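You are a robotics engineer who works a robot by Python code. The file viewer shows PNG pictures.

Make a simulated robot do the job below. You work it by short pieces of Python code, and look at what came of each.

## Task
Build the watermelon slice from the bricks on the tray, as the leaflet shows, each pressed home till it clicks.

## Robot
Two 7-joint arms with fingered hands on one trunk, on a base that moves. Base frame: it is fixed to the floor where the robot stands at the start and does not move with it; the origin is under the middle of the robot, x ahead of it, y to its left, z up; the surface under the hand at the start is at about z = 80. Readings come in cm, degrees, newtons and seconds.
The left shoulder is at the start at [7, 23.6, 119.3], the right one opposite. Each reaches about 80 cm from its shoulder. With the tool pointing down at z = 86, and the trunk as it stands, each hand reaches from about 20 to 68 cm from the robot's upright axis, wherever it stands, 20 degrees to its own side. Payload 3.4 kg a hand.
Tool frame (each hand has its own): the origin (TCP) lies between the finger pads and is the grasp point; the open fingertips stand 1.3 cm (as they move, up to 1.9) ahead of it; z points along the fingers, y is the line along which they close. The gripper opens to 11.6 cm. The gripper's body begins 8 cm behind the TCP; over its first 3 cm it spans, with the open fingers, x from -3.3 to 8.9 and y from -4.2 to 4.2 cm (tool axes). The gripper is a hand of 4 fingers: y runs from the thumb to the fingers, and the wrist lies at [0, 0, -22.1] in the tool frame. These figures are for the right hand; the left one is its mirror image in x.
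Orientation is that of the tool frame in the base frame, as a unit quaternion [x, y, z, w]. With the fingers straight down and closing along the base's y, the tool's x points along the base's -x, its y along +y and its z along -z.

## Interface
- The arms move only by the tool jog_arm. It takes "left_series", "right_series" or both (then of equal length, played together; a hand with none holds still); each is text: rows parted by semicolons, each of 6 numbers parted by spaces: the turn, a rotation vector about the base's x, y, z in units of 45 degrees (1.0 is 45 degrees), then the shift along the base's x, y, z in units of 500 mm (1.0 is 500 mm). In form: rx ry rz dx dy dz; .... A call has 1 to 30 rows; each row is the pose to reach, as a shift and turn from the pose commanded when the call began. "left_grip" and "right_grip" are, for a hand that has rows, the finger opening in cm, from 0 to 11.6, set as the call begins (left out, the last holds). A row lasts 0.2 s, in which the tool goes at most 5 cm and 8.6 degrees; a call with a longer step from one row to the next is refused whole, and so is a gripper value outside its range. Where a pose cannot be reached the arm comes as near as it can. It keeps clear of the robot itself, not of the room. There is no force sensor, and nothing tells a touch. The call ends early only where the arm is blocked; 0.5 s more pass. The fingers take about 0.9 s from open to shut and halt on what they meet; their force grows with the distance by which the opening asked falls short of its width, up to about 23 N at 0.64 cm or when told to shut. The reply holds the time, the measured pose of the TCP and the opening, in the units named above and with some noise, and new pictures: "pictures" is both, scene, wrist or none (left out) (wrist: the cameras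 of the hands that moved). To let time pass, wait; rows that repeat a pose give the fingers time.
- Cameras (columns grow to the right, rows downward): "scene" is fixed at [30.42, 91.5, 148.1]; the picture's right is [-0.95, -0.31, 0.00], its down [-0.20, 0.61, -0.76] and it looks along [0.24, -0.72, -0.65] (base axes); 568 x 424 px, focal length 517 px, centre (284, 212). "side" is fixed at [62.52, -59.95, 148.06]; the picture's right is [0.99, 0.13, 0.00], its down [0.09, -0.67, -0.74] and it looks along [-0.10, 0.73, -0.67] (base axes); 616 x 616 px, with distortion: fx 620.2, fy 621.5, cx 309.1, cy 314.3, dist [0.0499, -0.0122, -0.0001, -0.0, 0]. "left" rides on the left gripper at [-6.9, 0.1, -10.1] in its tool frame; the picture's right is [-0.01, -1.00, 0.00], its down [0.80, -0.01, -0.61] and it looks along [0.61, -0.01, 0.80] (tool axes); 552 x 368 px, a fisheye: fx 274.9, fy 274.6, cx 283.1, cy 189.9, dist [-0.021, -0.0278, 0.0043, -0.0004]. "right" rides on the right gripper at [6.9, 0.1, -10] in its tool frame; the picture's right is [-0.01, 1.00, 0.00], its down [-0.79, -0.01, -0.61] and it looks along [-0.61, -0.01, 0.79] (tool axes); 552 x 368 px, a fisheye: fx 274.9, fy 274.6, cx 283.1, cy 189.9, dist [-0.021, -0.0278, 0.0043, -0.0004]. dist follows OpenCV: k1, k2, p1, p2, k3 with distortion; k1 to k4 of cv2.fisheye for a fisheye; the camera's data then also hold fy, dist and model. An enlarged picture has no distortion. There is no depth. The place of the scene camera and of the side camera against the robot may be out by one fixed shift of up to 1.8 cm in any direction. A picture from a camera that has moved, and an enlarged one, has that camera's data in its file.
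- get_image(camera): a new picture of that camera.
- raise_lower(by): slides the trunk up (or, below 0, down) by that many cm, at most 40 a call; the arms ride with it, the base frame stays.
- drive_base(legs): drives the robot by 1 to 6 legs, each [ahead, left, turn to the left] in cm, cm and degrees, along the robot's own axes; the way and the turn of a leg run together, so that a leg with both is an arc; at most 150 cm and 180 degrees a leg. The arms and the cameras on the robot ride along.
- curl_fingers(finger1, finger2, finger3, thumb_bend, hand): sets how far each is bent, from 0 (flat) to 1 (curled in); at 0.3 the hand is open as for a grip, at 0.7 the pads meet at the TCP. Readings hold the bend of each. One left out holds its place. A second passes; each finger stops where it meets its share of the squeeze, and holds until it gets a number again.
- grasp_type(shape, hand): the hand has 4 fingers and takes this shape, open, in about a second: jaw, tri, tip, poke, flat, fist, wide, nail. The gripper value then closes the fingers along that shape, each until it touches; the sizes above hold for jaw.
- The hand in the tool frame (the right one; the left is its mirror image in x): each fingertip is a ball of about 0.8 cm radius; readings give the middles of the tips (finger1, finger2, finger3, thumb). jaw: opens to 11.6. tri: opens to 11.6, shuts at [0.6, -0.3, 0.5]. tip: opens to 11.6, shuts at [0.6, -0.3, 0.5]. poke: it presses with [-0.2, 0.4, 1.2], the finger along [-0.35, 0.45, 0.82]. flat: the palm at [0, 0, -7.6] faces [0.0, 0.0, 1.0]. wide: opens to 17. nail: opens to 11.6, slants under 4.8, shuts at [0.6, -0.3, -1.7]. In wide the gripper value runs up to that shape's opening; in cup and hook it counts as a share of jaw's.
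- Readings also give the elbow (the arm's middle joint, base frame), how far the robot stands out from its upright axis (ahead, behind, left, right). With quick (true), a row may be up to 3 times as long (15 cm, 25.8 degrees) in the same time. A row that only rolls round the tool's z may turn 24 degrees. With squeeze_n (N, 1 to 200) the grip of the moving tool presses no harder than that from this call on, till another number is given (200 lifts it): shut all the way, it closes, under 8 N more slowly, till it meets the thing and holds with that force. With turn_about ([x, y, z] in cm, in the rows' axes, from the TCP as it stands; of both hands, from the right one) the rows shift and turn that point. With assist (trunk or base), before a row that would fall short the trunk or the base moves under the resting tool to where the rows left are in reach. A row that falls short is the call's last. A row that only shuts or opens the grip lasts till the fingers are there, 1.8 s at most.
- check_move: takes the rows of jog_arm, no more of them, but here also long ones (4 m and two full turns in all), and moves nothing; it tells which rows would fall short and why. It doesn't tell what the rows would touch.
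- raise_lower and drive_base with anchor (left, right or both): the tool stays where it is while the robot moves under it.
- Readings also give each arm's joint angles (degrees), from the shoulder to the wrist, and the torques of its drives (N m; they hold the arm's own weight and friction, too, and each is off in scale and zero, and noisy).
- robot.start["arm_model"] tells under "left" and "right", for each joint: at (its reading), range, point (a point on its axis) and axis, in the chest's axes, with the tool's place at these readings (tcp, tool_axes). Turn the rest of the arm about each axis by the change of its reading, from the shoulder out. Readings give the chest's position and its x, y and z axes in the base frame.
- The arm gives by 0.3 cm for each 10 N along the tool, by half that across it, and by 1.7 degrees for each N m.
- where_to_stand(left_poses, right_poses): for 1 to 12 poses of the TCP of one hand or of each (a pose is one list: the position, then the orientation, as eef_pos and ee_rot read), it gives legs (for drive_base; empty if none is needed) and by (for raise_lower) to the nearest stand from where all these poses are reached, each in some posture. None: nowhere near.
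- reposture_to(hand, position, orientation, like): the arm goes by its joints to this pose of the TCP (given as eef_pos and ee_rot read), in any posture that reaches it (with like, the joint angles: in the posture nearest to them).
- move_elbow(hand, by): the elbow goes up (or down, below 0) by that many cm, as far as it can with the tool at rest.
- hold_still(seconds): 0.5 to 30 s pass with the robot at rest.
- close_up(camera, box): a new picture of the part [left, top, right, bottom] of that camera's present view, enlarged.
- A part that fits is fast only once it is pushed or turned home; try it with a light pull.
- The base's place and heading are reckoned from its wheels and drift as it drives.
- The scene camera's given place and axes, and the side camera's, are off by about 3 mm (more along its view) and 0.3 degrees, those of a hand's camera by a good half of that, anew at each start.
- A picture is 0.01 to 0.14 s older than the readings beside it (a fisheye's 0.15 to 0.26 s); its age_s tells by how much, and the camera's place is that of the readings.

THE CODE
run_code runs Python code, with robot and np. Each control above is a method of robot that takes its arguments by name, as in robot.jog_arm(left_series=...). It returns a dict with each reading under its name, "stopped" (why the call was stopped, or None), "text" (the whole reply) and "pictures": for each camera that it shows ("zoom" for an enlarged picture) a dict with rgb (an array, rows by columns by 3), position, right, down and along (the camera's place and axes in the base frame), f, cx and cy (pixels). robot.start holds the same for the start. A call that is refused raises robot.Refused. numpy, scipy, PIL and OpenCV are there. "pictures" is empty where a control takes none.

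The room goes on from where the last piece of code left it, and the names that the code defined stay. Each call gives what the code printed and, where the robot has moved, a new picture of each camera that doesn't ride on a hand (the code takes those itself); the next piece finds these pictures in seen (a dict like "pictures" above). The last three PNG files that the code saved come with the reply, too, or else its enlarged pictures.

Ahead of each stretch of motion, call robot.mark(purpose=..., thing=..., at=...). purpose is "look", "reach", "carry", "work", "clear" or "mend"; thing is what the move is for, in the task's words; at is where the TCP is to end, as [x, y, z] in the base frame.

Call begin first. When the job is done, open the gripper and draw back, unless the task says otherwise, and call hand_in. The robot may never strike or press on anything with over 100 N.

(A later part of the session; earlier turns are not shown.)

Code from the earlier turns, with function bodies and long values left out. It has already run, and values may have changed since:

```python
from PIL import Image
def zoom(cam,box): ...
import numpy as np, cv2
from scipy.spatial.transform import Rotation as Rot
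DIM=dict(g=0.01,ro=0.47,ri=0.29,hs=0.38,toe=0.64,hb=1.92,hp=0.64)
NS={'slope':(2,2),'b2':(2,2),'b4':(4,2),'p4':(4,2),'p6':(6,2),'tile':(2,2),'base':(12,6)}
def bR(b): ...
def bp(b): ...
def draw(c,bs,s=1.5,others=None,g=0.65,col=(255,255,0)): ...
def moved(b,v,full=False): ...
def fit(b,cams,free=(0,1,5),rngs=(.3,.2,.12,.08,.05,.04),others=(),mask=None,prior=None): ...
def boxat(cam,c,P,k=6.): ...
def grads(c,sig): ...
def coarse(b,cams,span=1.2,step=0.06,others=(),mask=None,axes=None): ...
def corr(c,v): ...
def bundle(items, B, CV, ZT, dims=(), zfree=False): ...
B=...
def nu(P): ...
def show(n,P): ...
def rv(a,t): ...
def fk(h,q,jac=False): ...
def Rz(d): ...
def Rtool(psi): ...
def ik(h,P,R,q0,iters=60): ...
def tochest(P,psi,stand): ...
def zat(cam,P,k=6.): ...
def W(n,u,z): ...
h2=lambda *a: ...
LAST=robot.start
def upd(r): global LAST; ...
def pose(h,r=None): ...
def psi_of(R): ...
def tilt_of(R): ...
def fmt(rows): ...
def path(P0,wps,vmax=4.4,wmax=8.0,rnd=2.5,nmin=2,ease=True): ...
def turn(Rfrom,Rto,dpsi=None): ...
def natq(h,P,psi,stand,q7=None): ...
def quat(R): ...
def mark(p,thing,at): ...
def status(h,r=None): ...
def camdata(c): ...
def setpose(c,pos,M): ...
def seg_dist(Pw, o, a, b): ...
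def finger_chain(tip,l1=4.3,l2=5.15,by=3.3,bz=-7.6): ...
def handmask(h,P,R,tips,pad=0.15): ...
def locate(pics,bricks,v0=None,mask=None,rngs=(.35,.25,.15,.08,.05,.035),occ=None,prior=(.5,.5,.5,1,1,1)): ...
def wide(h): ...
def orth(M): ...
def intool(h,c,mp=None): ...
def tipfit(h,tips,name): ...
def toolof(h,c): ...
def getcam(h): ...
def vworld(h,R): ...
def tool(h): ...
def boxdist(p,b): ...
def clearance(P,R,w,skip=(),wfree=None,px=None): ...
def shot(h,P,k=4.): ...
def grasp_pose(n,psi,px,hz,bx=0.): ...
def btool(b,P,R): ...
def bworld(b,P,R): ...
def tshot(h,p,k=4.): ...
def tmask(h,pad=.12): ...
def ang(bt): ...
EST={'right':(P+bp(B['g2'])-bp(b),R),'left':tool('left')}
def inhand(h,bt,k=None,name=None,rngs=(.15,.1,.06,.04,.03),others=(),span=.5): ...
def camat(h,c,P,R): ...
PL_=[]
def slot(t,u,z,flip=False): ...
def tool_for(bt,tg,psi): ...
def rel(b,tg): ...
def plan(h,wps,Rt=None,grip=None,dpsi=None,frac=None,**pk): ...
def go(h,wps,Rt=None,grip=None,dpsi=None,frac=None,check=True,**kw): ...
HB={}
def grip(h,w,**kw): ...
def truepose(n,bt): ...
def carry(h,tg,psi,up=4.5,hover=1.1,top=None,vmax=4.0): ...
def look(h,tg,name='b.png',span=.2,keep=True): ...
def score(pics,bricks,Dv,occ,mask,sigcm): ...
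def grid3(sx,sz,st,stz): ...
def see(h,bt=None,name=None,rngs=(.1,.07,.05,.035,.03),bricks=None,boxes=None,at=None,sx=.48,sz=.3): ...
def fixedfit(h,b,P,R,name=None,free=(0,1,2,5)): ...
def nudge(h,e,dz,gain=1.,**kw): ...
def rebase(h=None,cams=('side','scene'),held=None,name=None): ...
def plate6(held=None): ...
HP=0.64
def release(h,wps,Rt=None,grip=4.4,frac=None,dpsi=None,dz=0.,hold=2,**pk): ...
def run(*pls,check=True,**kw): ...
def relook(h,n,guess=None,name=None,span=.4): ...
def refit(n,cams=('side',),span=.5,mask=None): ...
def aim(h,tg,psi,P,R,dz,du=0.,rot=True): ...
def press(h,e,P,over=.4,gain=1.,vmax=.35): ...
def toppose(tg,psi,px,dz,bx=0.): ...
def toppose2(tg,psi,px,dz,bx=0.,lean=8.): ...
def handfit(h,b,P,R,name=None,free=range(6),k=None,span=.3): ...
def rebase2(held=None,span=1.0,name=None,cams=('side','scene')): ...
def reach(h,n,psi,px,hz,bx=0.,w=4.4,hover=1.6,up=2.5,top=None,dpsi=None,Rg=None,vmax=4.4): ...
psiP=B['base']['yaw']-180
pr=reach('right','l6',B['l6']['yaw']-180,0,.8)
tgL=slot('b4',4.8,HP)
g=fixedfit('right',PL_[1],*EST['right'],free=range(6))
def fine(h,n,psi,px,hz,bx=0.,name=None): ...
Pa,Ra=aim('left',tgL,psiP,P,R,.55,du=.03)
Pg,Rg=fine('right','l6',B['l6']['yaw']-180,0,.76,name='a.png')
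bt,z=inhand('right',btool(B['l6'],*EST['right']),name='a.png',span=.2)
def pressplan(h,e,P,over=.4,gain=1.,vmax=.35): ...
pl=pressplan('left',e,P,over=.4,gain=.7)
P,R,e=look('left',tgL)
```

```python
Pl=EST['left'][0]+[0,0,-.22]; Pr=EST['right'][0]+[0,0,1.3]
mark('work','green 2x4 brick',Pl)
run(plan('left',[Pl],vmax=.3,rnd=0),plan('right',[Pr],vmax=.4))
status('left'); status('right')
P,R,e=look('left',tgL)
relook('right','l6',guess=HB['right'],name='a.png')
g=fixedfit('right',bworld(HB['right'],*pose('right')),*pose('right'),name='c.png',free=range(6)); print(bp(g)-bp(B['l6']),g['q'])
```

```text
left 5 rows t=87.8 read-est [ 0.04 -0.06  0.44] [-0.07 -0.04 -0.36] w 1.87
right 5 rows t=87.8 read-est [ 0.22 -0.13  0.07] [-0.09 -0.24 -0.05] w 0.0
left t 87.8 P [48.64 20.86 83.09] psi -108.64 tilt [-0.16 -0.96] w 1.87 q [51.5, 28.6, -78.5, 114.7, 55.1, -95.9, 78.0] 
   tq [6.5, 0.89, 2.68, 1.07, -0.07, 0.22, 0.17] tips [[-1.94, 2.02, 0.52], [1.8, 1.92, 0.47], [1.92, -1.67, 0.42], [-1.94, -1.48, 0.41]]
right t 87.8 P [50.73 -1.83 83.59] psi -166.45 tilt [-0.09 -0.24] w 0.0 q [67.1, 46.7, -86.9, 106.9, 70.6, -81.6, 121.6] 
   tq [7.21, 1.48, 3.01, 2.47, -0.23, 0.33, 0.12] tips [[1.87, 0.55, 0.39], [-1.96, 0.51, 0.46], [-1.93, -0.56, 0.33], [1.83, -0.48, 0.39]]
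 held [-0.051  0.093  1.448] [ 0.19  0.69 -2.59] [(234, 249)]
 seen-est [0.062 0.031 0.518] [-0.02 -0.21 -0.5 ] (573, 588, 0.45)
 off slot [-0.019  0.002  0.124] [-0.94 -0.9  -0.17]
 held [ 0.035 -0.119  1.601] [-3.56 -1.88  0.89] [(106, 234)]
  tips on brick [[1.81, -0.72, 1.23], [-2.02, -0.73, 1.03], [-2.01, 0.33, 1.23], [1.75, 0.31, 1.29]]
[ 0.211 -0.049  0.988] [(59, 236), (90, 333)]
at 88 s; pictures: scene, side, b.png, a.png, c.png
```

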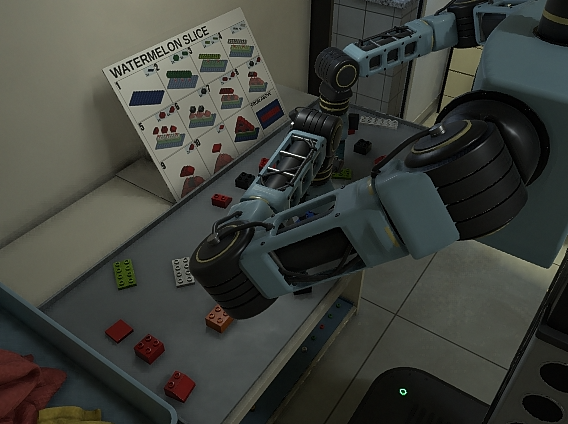

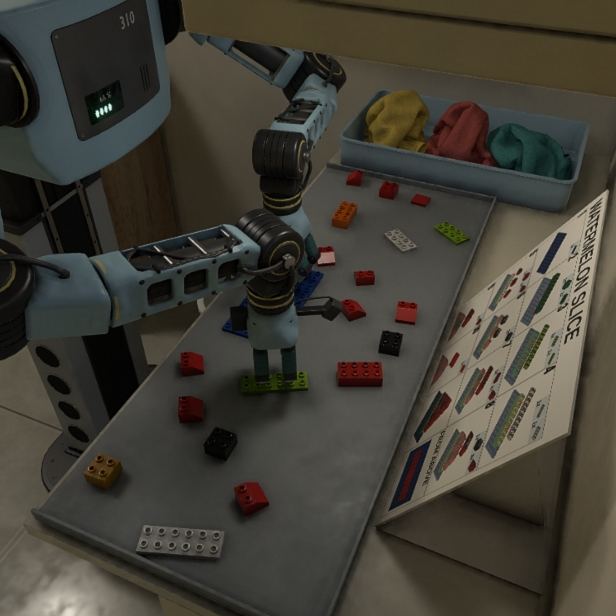

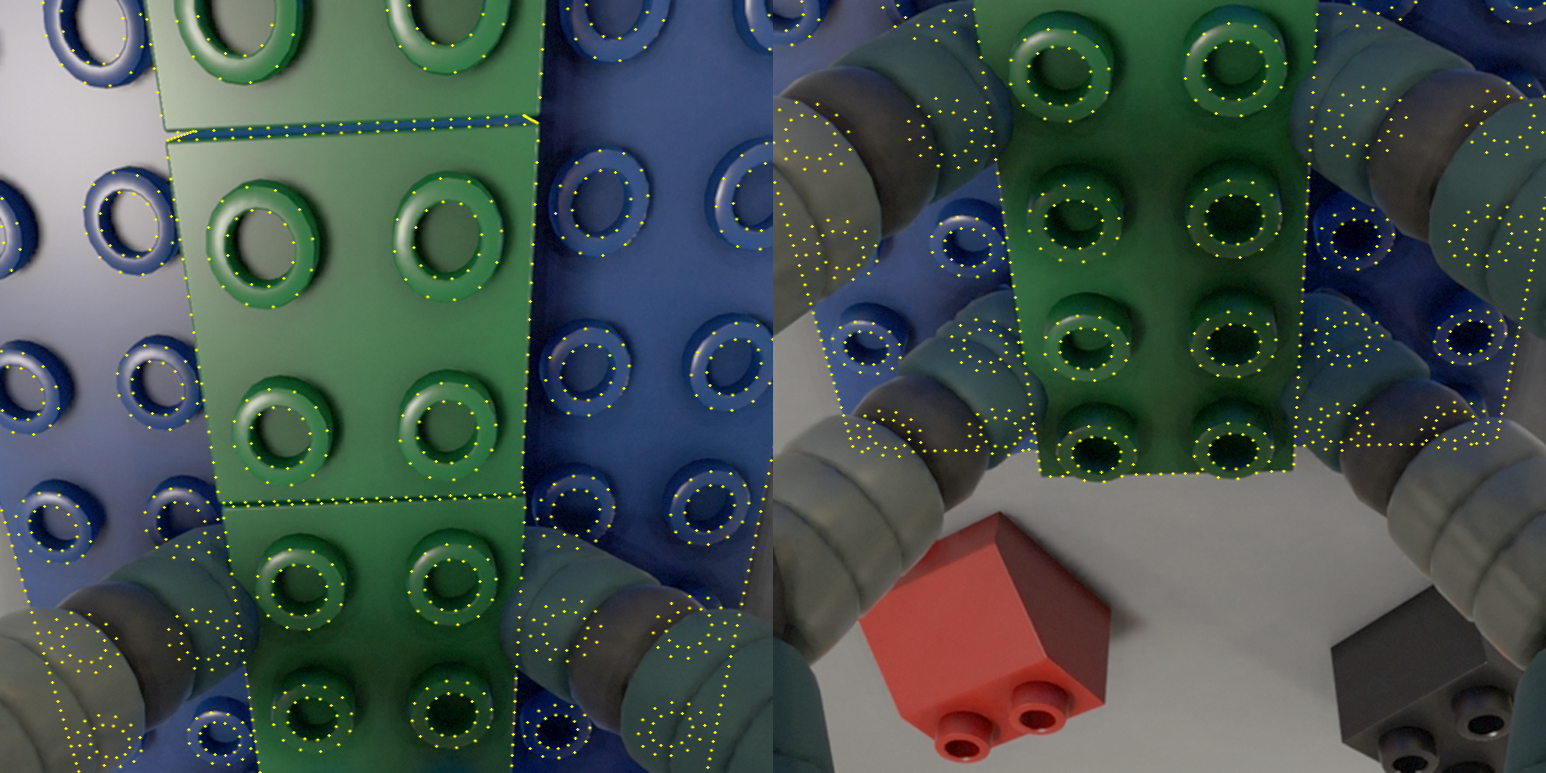

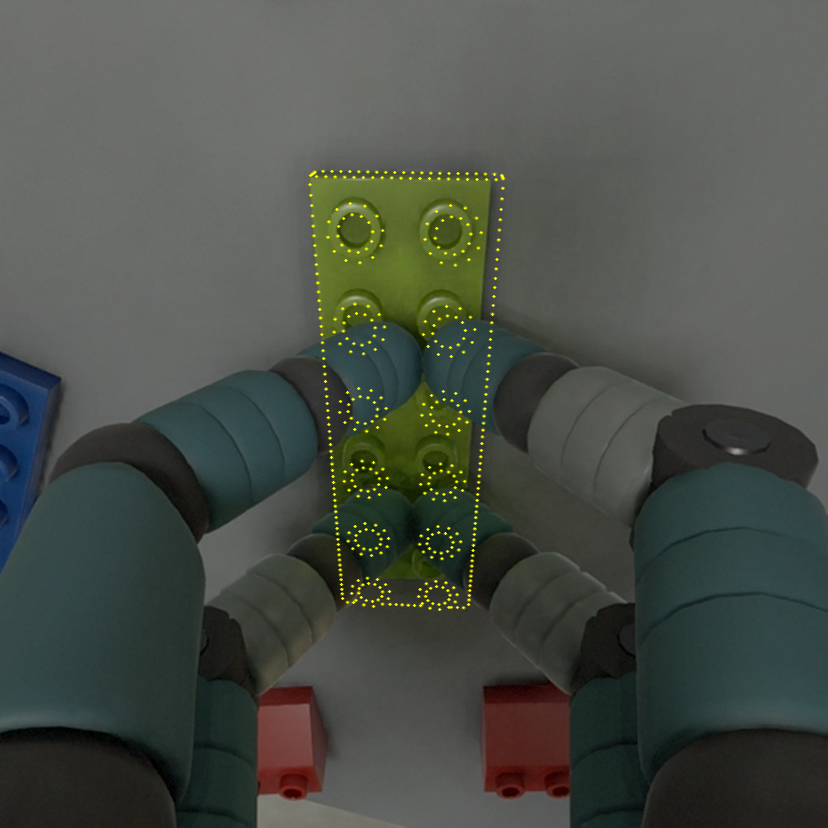

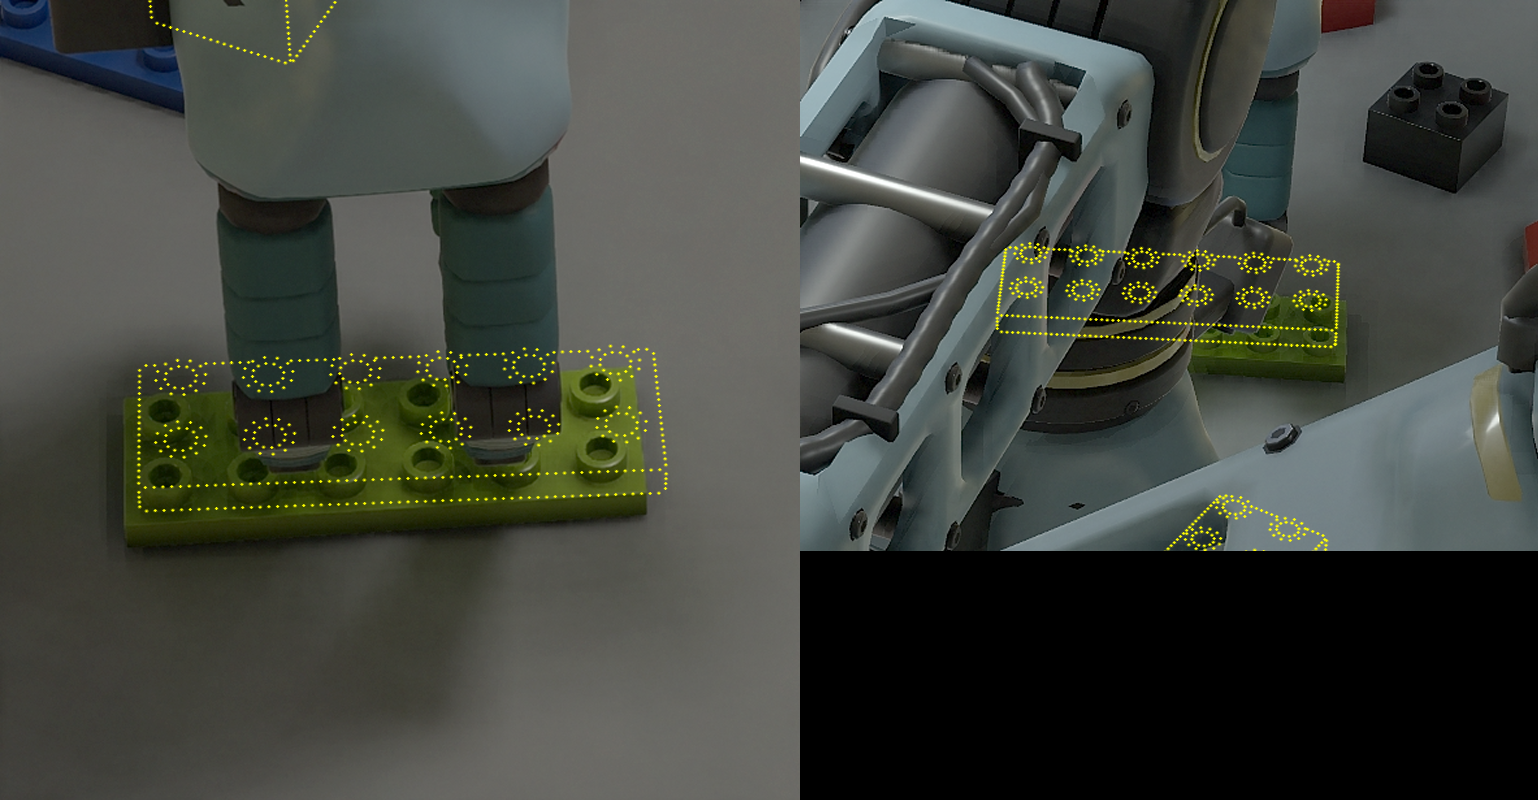

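```python
EST['left']=(EST['left'][0],EST['left'][1])
Pa,Ra=toppose(tgL,psiP,0,1.7); mark('work','green 2x4 brick',Pa)
pl=release('left',[np.r_[EST['left'][0][:2],Pa[2]-.8],Pa],Ra,grip=4.2,frac=[0,1],dz=.3,hold=2,vmax=1.5,rnd=.5)
pr=plan('right',[EST['right'][0]+[0,0,1.3]],vmax=1.)
run(pl,pr,squeeze_n=200)
mark('mend','lime 2x6 plate',EST['right'][0])
r=upd(robot.grasp_type(shape='nail',hand='right')); status('right'); print(r['right_shape'],r['right_bend'])
P,R=see('left',None); g=handfit('left',dict(tgL,z=tgL['z']+.1),P,R,name='b.png'); print(*rel(g,tgL),g['q'])
Image.fromarray(robot.get_image(camera='right')['pictures']['right']['rgb']).resize((1104,736)).save('a.png')
```

```text
left 6 rows t=89.4 read-est [ 0.08  0.01 -0.12] [ 0.23 -0.11 -0.33] w 4.29
right 6 rows t=89.4 read-est [ 0.32 -0.13  0.  ] [-0.09 -0.24 -0.05] w 0.0
right t 90.3 P [50.79 -1.82 84.87] psi -166.45 tilt [-0.09 -0.24] w 11.43 q [68.1, 47.1, -85.9, 108.2, 71.8, -83.2, 122.0] 
   tq [7.83, 1.14, 3.18, 2.07, -0.15, 0.16, 0.19] tips [[1.93, 6.01, 0.67], [-1.86, 6.12, 0.64], [-1.9, -6.23, 0.6], [1.77, -6.29, 0.59]]
nail [0.34, 0.33, 0.32, 0.31]
 seen-est [0.141 0.01  0.041] [ 0.13  0.02 -0.43] (1177, 1460, 0.38)
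[-0.047  0.004  0.352] [ 2.36 -1.04 -0.05] [(296, 312)]
at 90 s; pictures: scene, side, b.png, a.png
```

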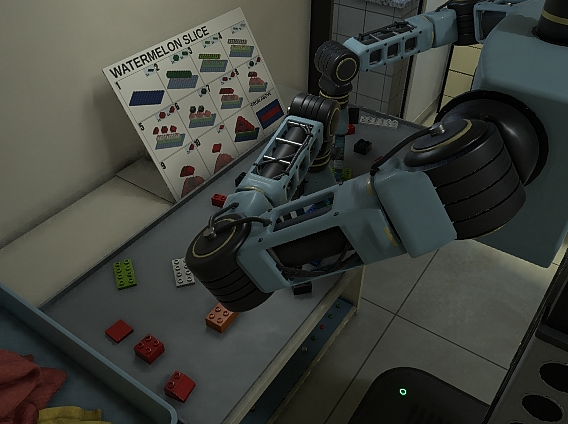

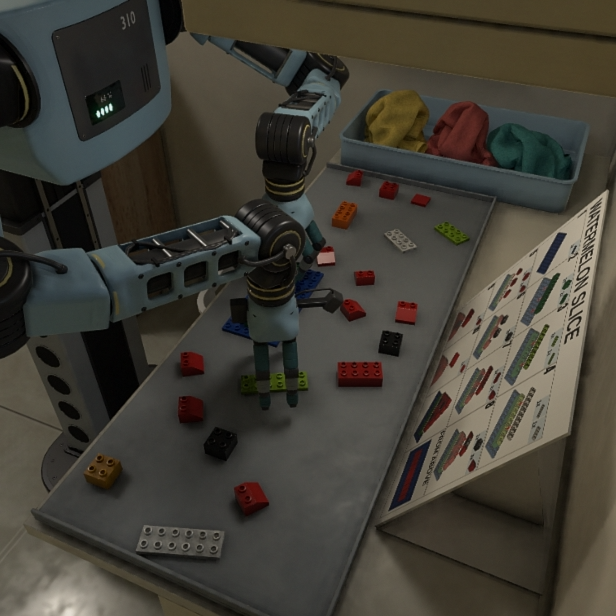

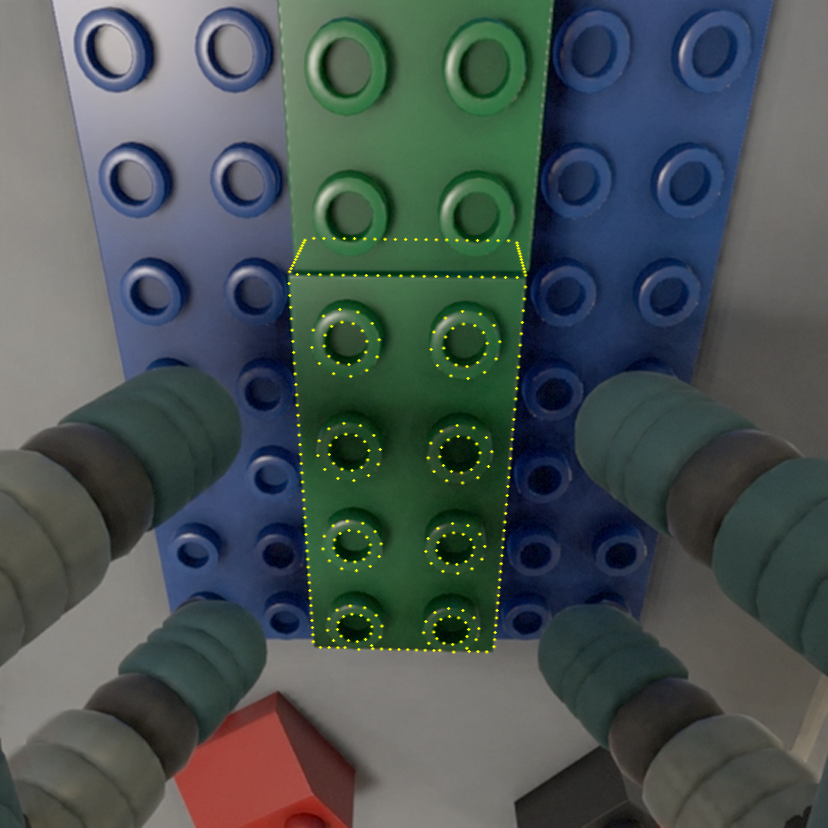

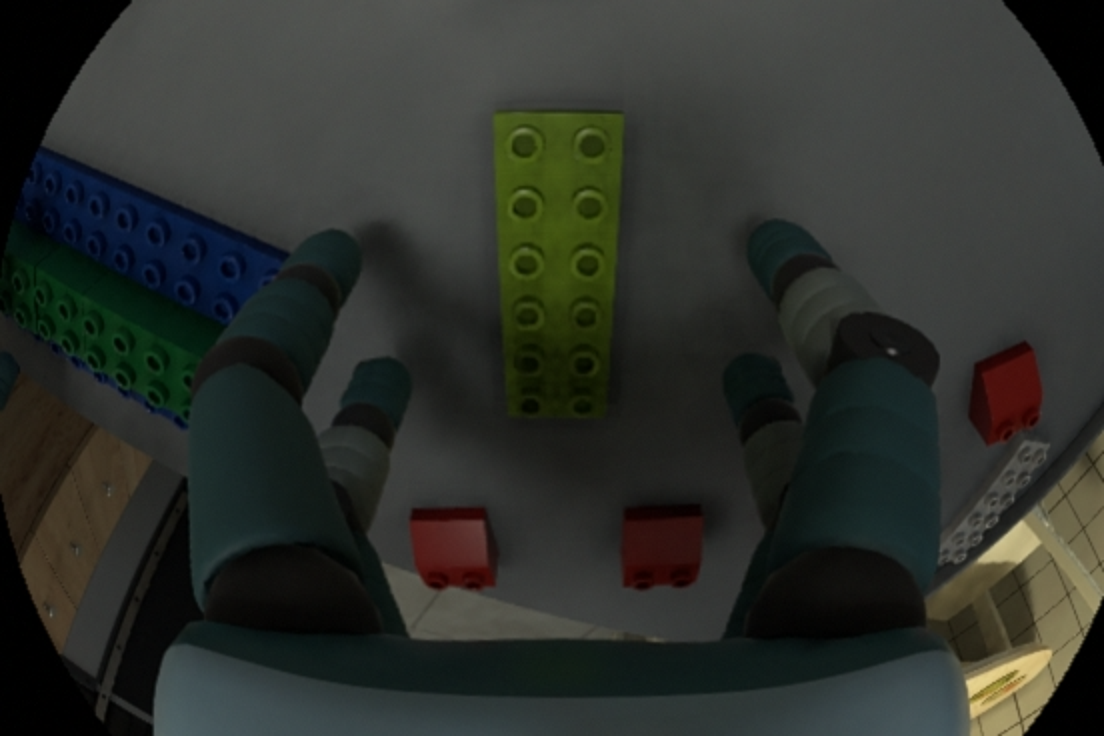

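```python
EST['left']=(P,EST['left'][1])
Pc,Ra=toppose(tgL,psiP,0,.5); Pb,_=toppose(tgL,psiP,0,1.75); mark('work','green 2x4 brick',Pc)
pl=plan('left',[Pc],Ra,grip=.7,vmax=.35,rnd=0); pl['pre']=[(np.zeros(3),Pb-P)]*3; pl['K']=[(Pb,pl['K'][0][1])]+pl['K']
bt,z=inhand('right',btool(B['l6'],*EST['right']),span=.6); Pt,Rt=pose('right'); 
zs_=[zat('side',bp(B['l6'])+[0,0,.5])]; m=handmask('right',Pt,Rt,LAST['right_fingertips'],.3); refit('l6',mask=m)
Pg,Rg=fine('right','l6',B['l6']['yaw']-180,0,2.0)
run(pl,plan('right',[Pg],Rg,grip=4.2,vmax=.8))
status('left'); status('right')
P,R=see('left',None,sz=.6); g=handfit('left',dict(tgL,z=tgL['z']+.1),P,R,name='b.png'); print(*rel(g,tgL),g['q'])
for t in LAST['left_fingertips']: print((bR(tgL).T@(P+R@np.array(t)-bp(tgL))-[0,0,DIM['hb']]).round(2))
Image.fromarray(zoom('right',[170,60,390,280])['rgb']).resize((900,900)).save('a.png')
```

```text
held [-0.225 -0.238  3.91 ] [-0.22 -0.41  1.2 ] [(458, 470)]
l6 moved [-0.16  0.13  0.  ] -1.25 [(172, 183)]
 held [-0.223 -0.237  3.911] [-0.23 -0.42  1.22] [(454, 470)]
 true-est [ 0.09 -0.07  0.05] [ 0.32 -0.36 -0.03] read [ 0.28 -0.12  0.05]
left 9 rows t=92.7 read-est [-0.01  0.06  0.49] [ 0.16 -0.6  -0.24] w 0.97
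right 9 rows t=92.7 read-est [ 0.06 -0.09  0.  ] [ 0.01 -0.11  0.28] w 4.18
left t 92.7 P [48.76 20.95 84.97] psi -106.26 tilt [ 0.16 -0.6 ] w 0.97 q [52.4, 28.1, -76.1, 115.6, 57.4, -98.8, 80.6] 
   tq [4.63, 0.37, 1.33, 0.92, 0.47, 0.21, 0.0] tips [[-1.92, 0.98, 0.2], [1.93, 1.1, 0.26], [1.92, -1.01, 0.39], [-1.87, -0.99, 0.32]]
right t 92.7 P [50.41 -1.66 83.46] psi -167.37 tilt [ 0.01 -0.11] w 4.18 q [66.5, 46.7, -86.5, 107.4, 70.3, -81.8, 123.0] 
   tq [7.04, 0.87, 3.5, 2.96, -0.12, 0.22, 0.21] tips [[1.94, 2.67, -1.5], [-1.89, 2.65, -1.56], [-1.88, -2.64, -1.51], [1.93, -2.69, -1.48]]
 seen-est [ 0.059 -0.043  0.631] [-0.07 -0.46 -0.31] (809, 919, 0.42)
[0.026 0.193 0.121] [ 5.1  -0.2  -0.28] [(65, 126)]
[-1.95 -1.04  1.44]
[ 1.9  -1.18  1.38]
[1.9  0.93 1.23]
[-1.89  0.93  1.3 ]
at 93 s; pictures: scene, side, b.png, a.png
```

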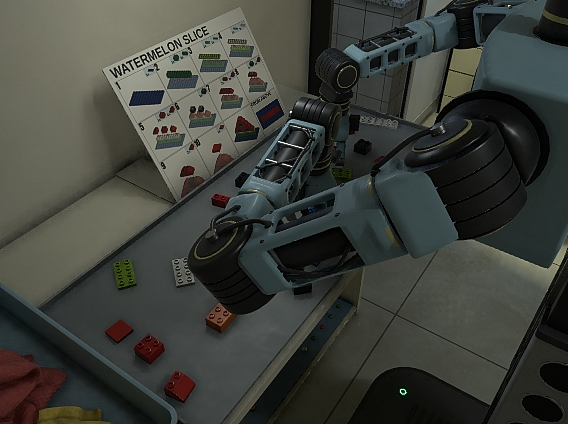

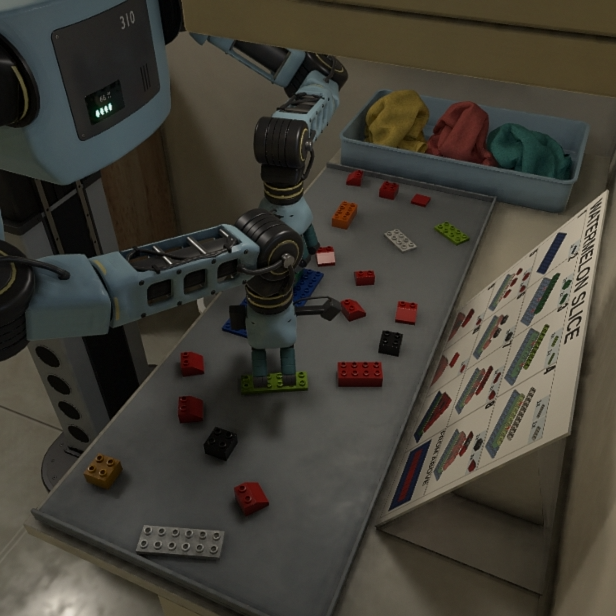

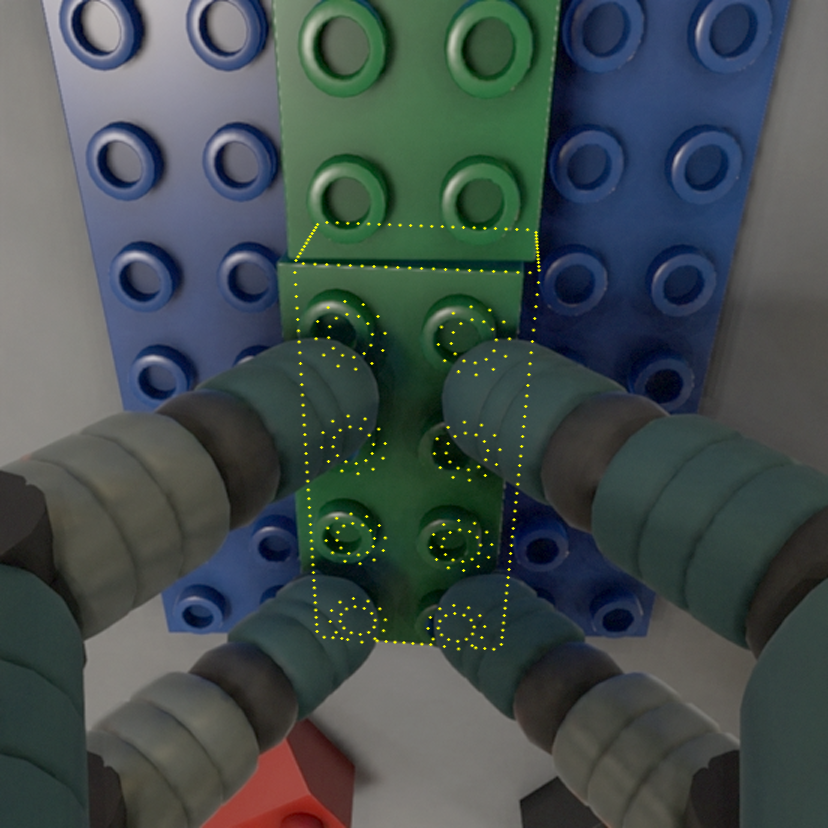

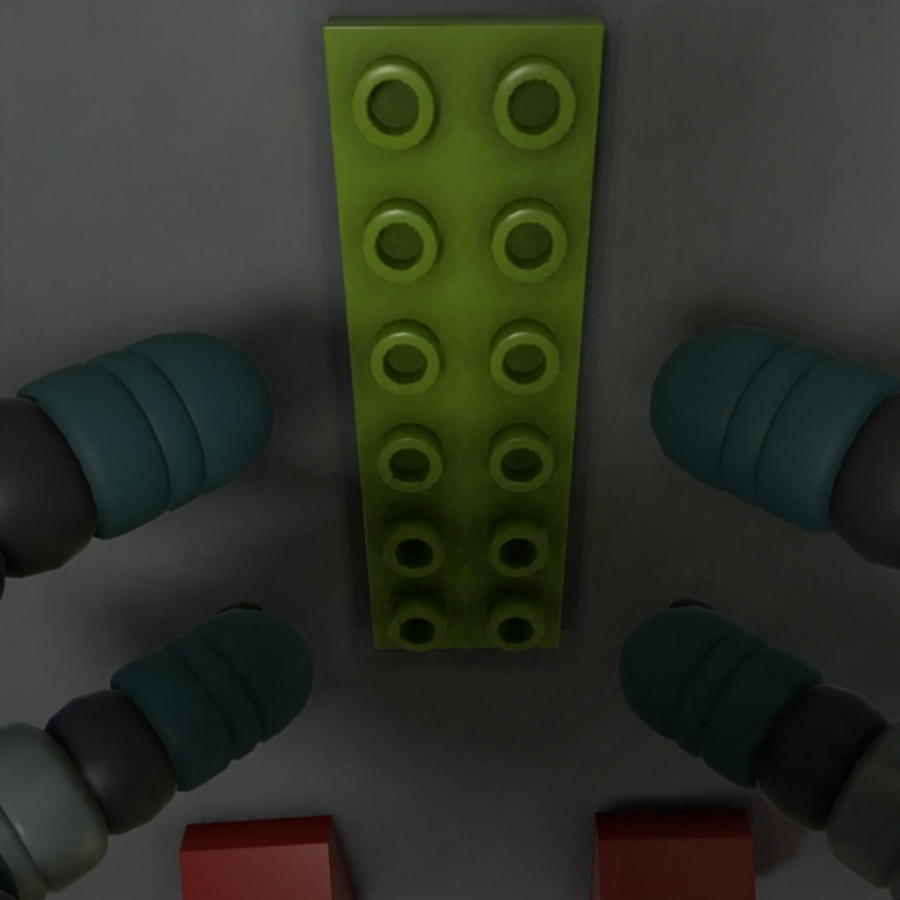

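```python
def handfit2(h,b,P,R,name=None,k=None,starts=((0,0,0,0,0,0),),extra=()):
    oth=[btool(o,P,R) for o in PL_]; k=k or {2:4.,4:2.6,6:2.}[NS[b['t']][0]]
    bt=btool(b,P,R); z=tshot(h,bp(bt)+bR(bt)@[0,0,1.],k); m=tmask(h); res=[]
    Rb=bR(B['base'])
    for s in starts:
        s=np.array(s,float); p=bp(b)+Rb@s[:3]; bw=dict(t=b['t'],x=p[0],y=p[1],z=p[2],R=Rot.from_rotvec(np.radians(Rb@s[3:])).as_matrix()@bR(b),yaw=0.)
        c=coarse(btool(bw,P,R),[z],span=.3,step=.05,mask=m,others=oth)
        g=fit(c,[z],free=range(6),mask=m,rngs=(.2,.15,.1,.06,.04,.03),others=oth,prior=(.5,.5,.5,8,8,8)); res.append(g)
    g=max(res,key=lambda g:g['q'][0][0]/max(g['q'][0][1],1))
    if name: Image.fromarray(draw(z,[g],1.5)).save(name)
    o=bworld(g,P,R); o['q']=g['q']; return o
g=handfit2('left',tgL,P,R,name='b.png',starts=[(0,0,.25,a,0,0) for a in(-6,-3,0,3,6,9)]); print(*rel(g,tgL),g['q'])
z=zat('side',bp(tgL)+[0,0,1],8); Image.fromarray(z['rgb']).save('a.png')
P2,R2=see('left',None,sz=.3,at=(P,R),name='c.png')
```

```text
[-0.04   0.     0.171] [ 5.44  0.61 -0.21] [(110, 126)]
 seen-est [ 0.059 -0.044  0.631] [-0.07 -0.46 -0.32] (802, 920, 0.41)
at 93 s; pictures: b.png, a.png, c.png
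```

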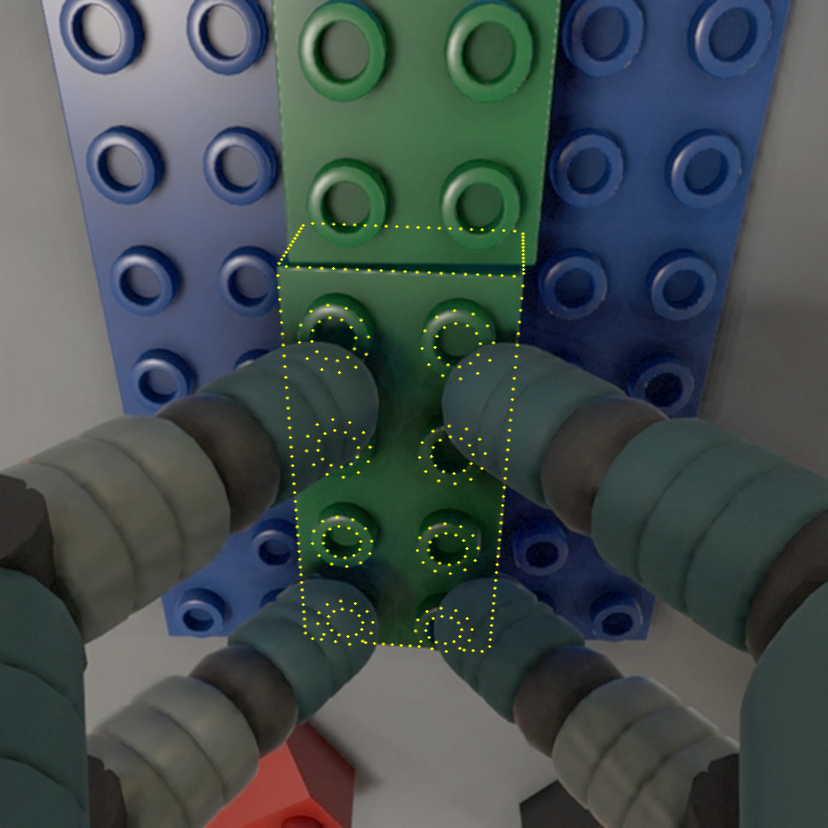

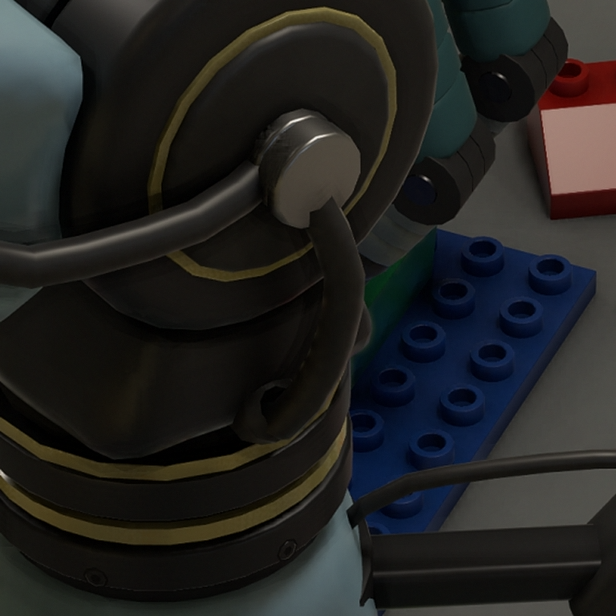

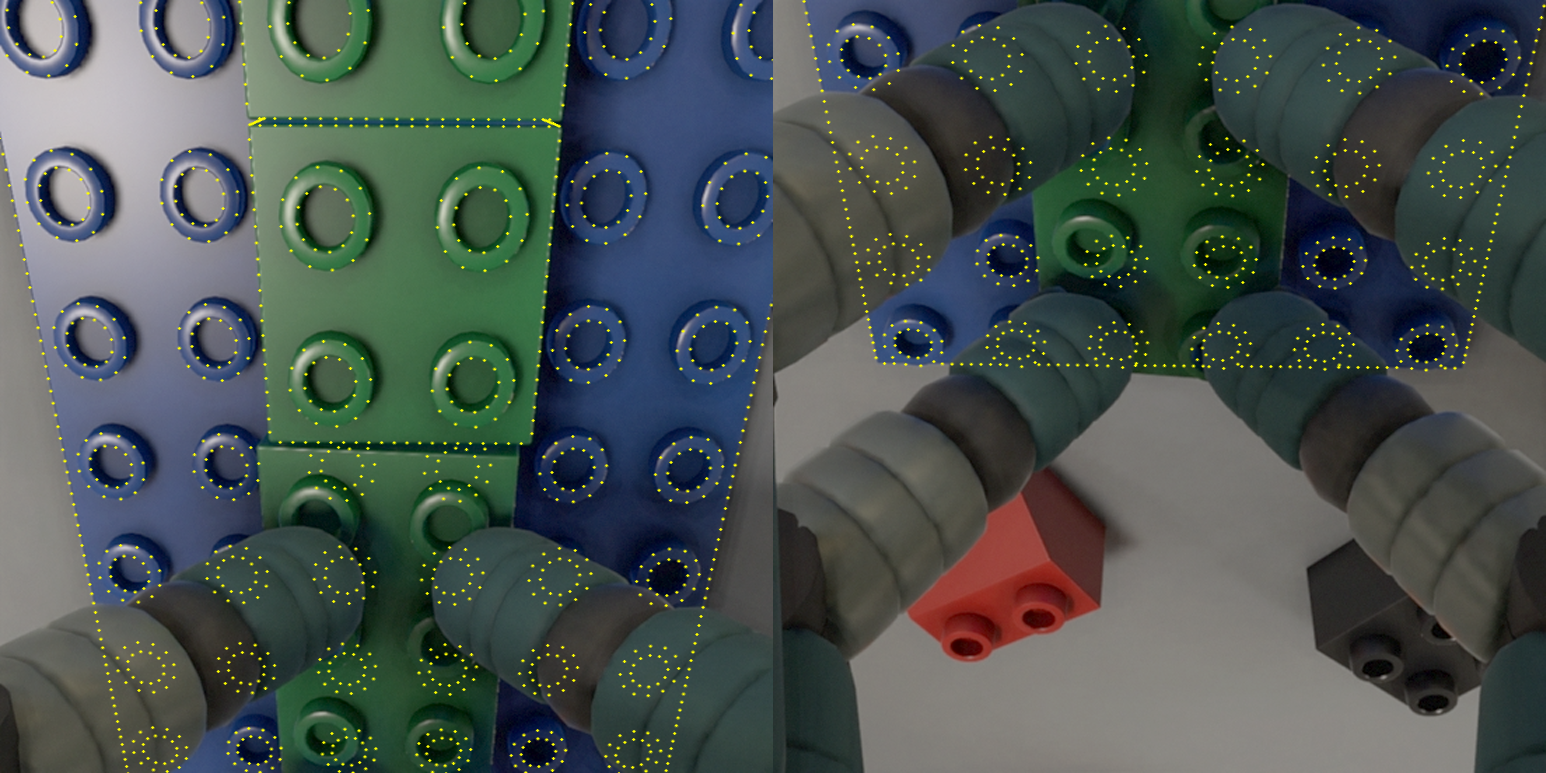

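```python
Rb=bR(B['base']); Pc=EST['left'][0]+Rb@[.03,.3,-.12]; mark('work','green 2x4 brick',Pc)
bt,z=inhand('right',btool(B['l6'],*EST['right']),span=.3); Pr,Rr=truepose('l6',bt); print((Pr-EST['right'][0]).round(2)); EST['right']=(Pr,EST['right'][1])
Pg,Rg=grasp_pose('l6',B['l6']['yaw']-180,0,.88-2.0)
run(plan('left',[Pc],vmax=.15,rnd=0),plan('right',[Pg],Rg,vmax=1.))
status('left'); status('right')
P,R=see('left',None,sz=.6); g=handfit2('left',tgL,P,R,name='b.png',starts=[(0,0,z_,a,0,0) for z_,a in((0,0),(.1,3),(.2,6))]); print(*rel(g,tgL),g['q'])
for t in LAST['left_fingertips']: print((bR(tgL).T@(P+R@np.array(t)-bp(tgL))-[0,0,DIM['hb']]).round(2))
relook('right','l6',name='a.png')
z=zat('side',bp(B['l6'])+[0,0,1],8); Image.fromarray(z['rgb']).save('c.png')
```

```text
held [0.047 0.004 2.529] [-0.21 -0.32  0.23] [(456, 467)]
[-0.06 -0.02  0.03]
left 5 rows t=94.3 read-est [-0.11  0.11  0.35] [ 0.3  -0.21 -0.14] w 0.83
right 5 rows t=94.3 read-est [ 0.24  0.01 -0.1 ] [ 0.01 -0.11  0.28] w 4.18
left t 94.3 P [48.38 21.11 84.71] psi -106.17 tilt [ 0.3  -0.21] w 0.83 q [51.9, 28.3, -76.5, 115.9, 57.1, -98.7, 80.8] 
   tq [6.2, -0.13, 2.48, 1.41, 0.3, 0.23, -0.03] tips [[-1.92, 0.99, 0.44], [1.9, 0.93, 0.43], [1.94, -1.15, 0.44], [-1.82, -1.17, 0.46]]
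right t 94.3 P [50.59 -1.56 80.24] psi -167.37 tilt [ 0.01 -0.11] w 4.18 q [63.4, 45.1, -87.9, 103.8, 67.4, -78.3, 122.1] 
   tq [7.68, 0.74, 3.13, 2.48, -0.2, 0.11, 0.1] tips [[1.94, 2.67, -1.5], [-1.89, 2.65, -1.56], [-1.88, -2.64, -1.51], [1.93, -2.69, -1.48]]
 seen-est [-0.672  0.314  0.387] [-0.17 -0.36  1.4 ] (638, 863, 0.86)
[-0.048 -0.032  0.101] [-1.47  0.57 -0.25] [(146, 155)]
[-1.75 -0.01  0.84]
[2.07 0.15 0.84]
[2.06 2.23 0.82]
[-1.7   2.15  0.8 ]
 held [-0.006  0.012 -0.703] [-0.14 -0.27  0.23] [(444, 466)]
  tips on brick [[1.95, -2.65, 0.8], [-1.88, -2.65, 0.84], [-1.89, 2.64, 0.8], [1.92, 2.71, 0.79]]
at 94 s; pictures: scene, side, b.png, a.png, c.png
```

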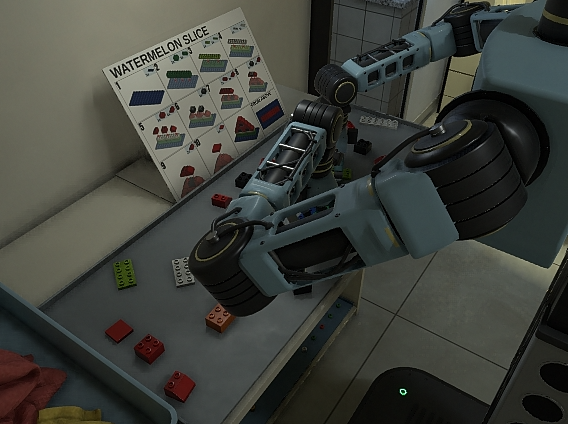

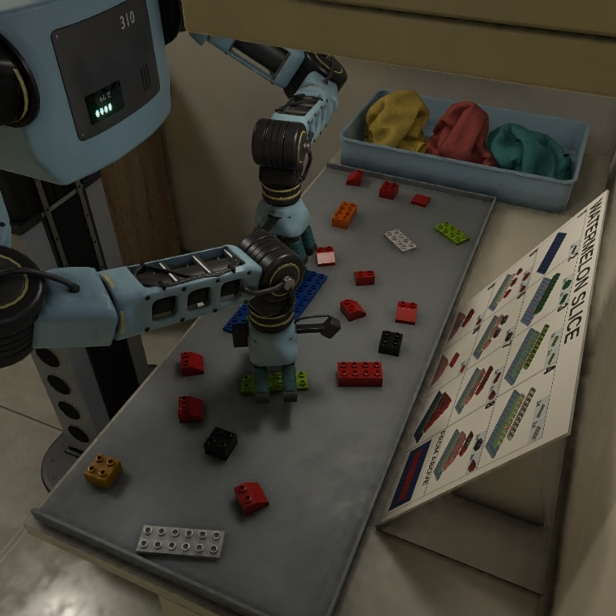

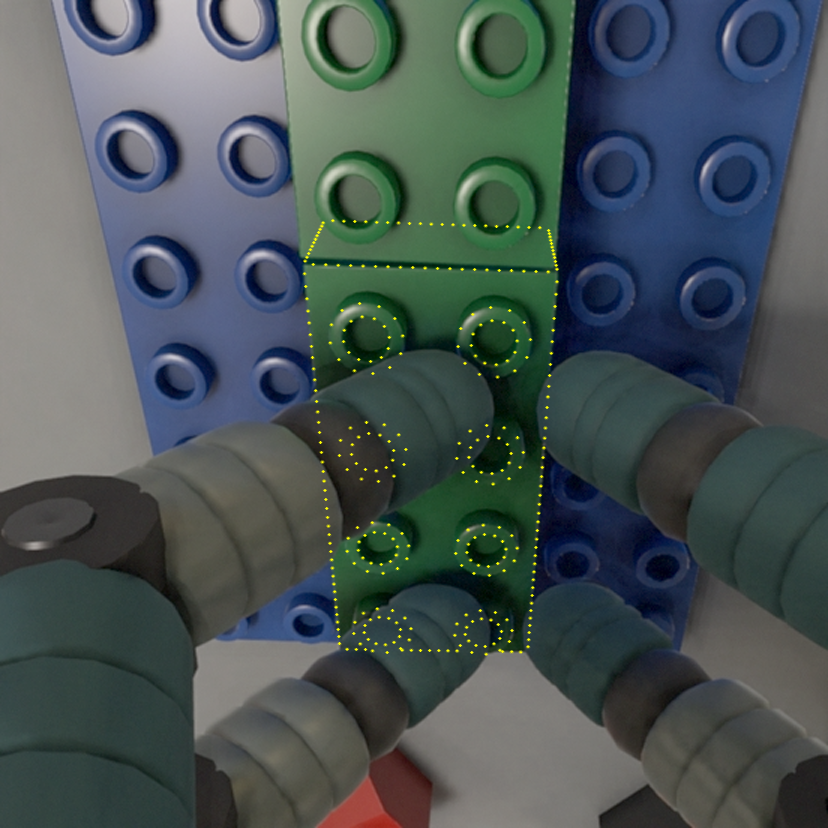

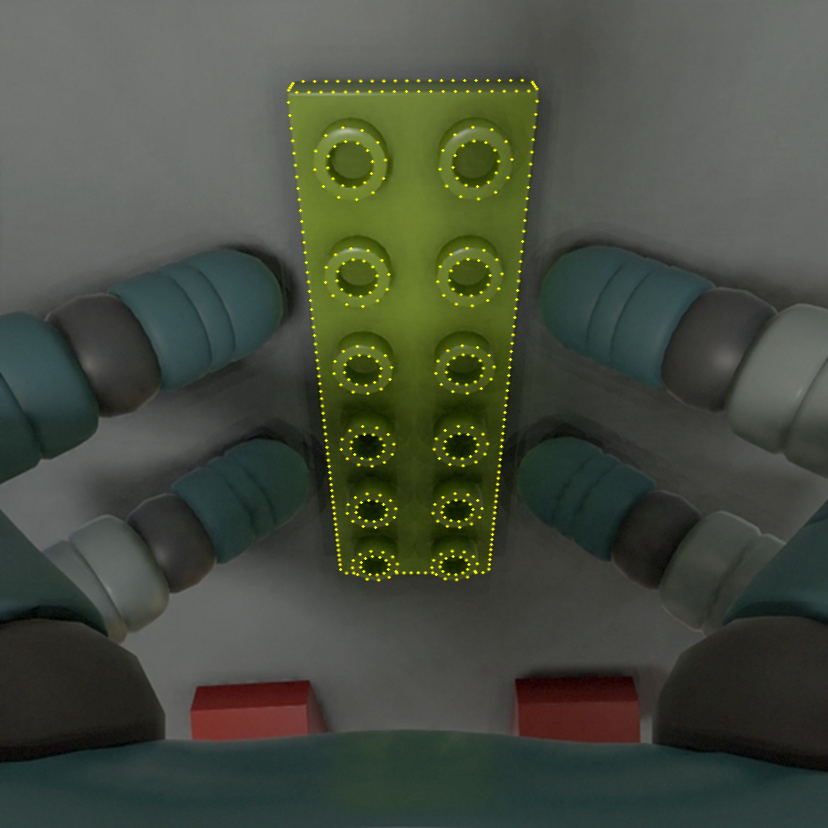

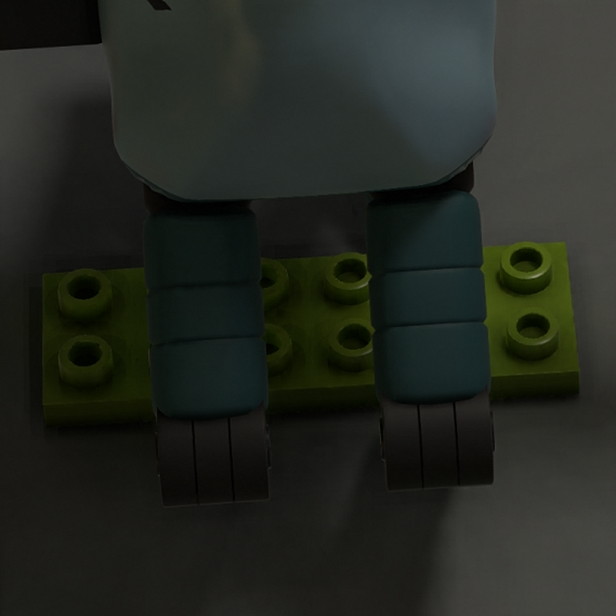

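```python
old=dict(B['base']); rebase2(held=tgL,span=1.2,cams=('side',),name='a.png'); tgL=slot('b4',4.8,HP)
P,R=see('left',None,sz=.6,name='c.png'); g=handfit2('left',tgL,P,R,name='b.png',starts=[(0,0,z_,a,0,0) for z_,a in((0,0),(.1,-2))]); print(*rel(g,tgL),g['q'])
for t in LAST['left_fingertips']: print((bR(tgL).T@(P+R@np.array(t)-bp(tgL))-[0,0,DIM['hb']]).round(2))
print(P-pose('left')[0])
```

```text
plate moved [-0.099 -0.416  0.   ] -1.79 [(432, 495)]
 seen-est [-0.164  0.098  0.352] [ 0.15 -0.19 -0.14] (739, 852, 0.41)
[-0.032  0.004  0.059] [-1.2   0.38  0.  ] [(145, 155)]
[-1.74  0.01  0.79]
[2.07 0.18 0.81]
[2.06 2.26 0.8 ]
[-1.7   2.17  0.76]
[-0.054 -0.015  0.005]
at 94 s; pictures: a.png, c.png, b.png
```

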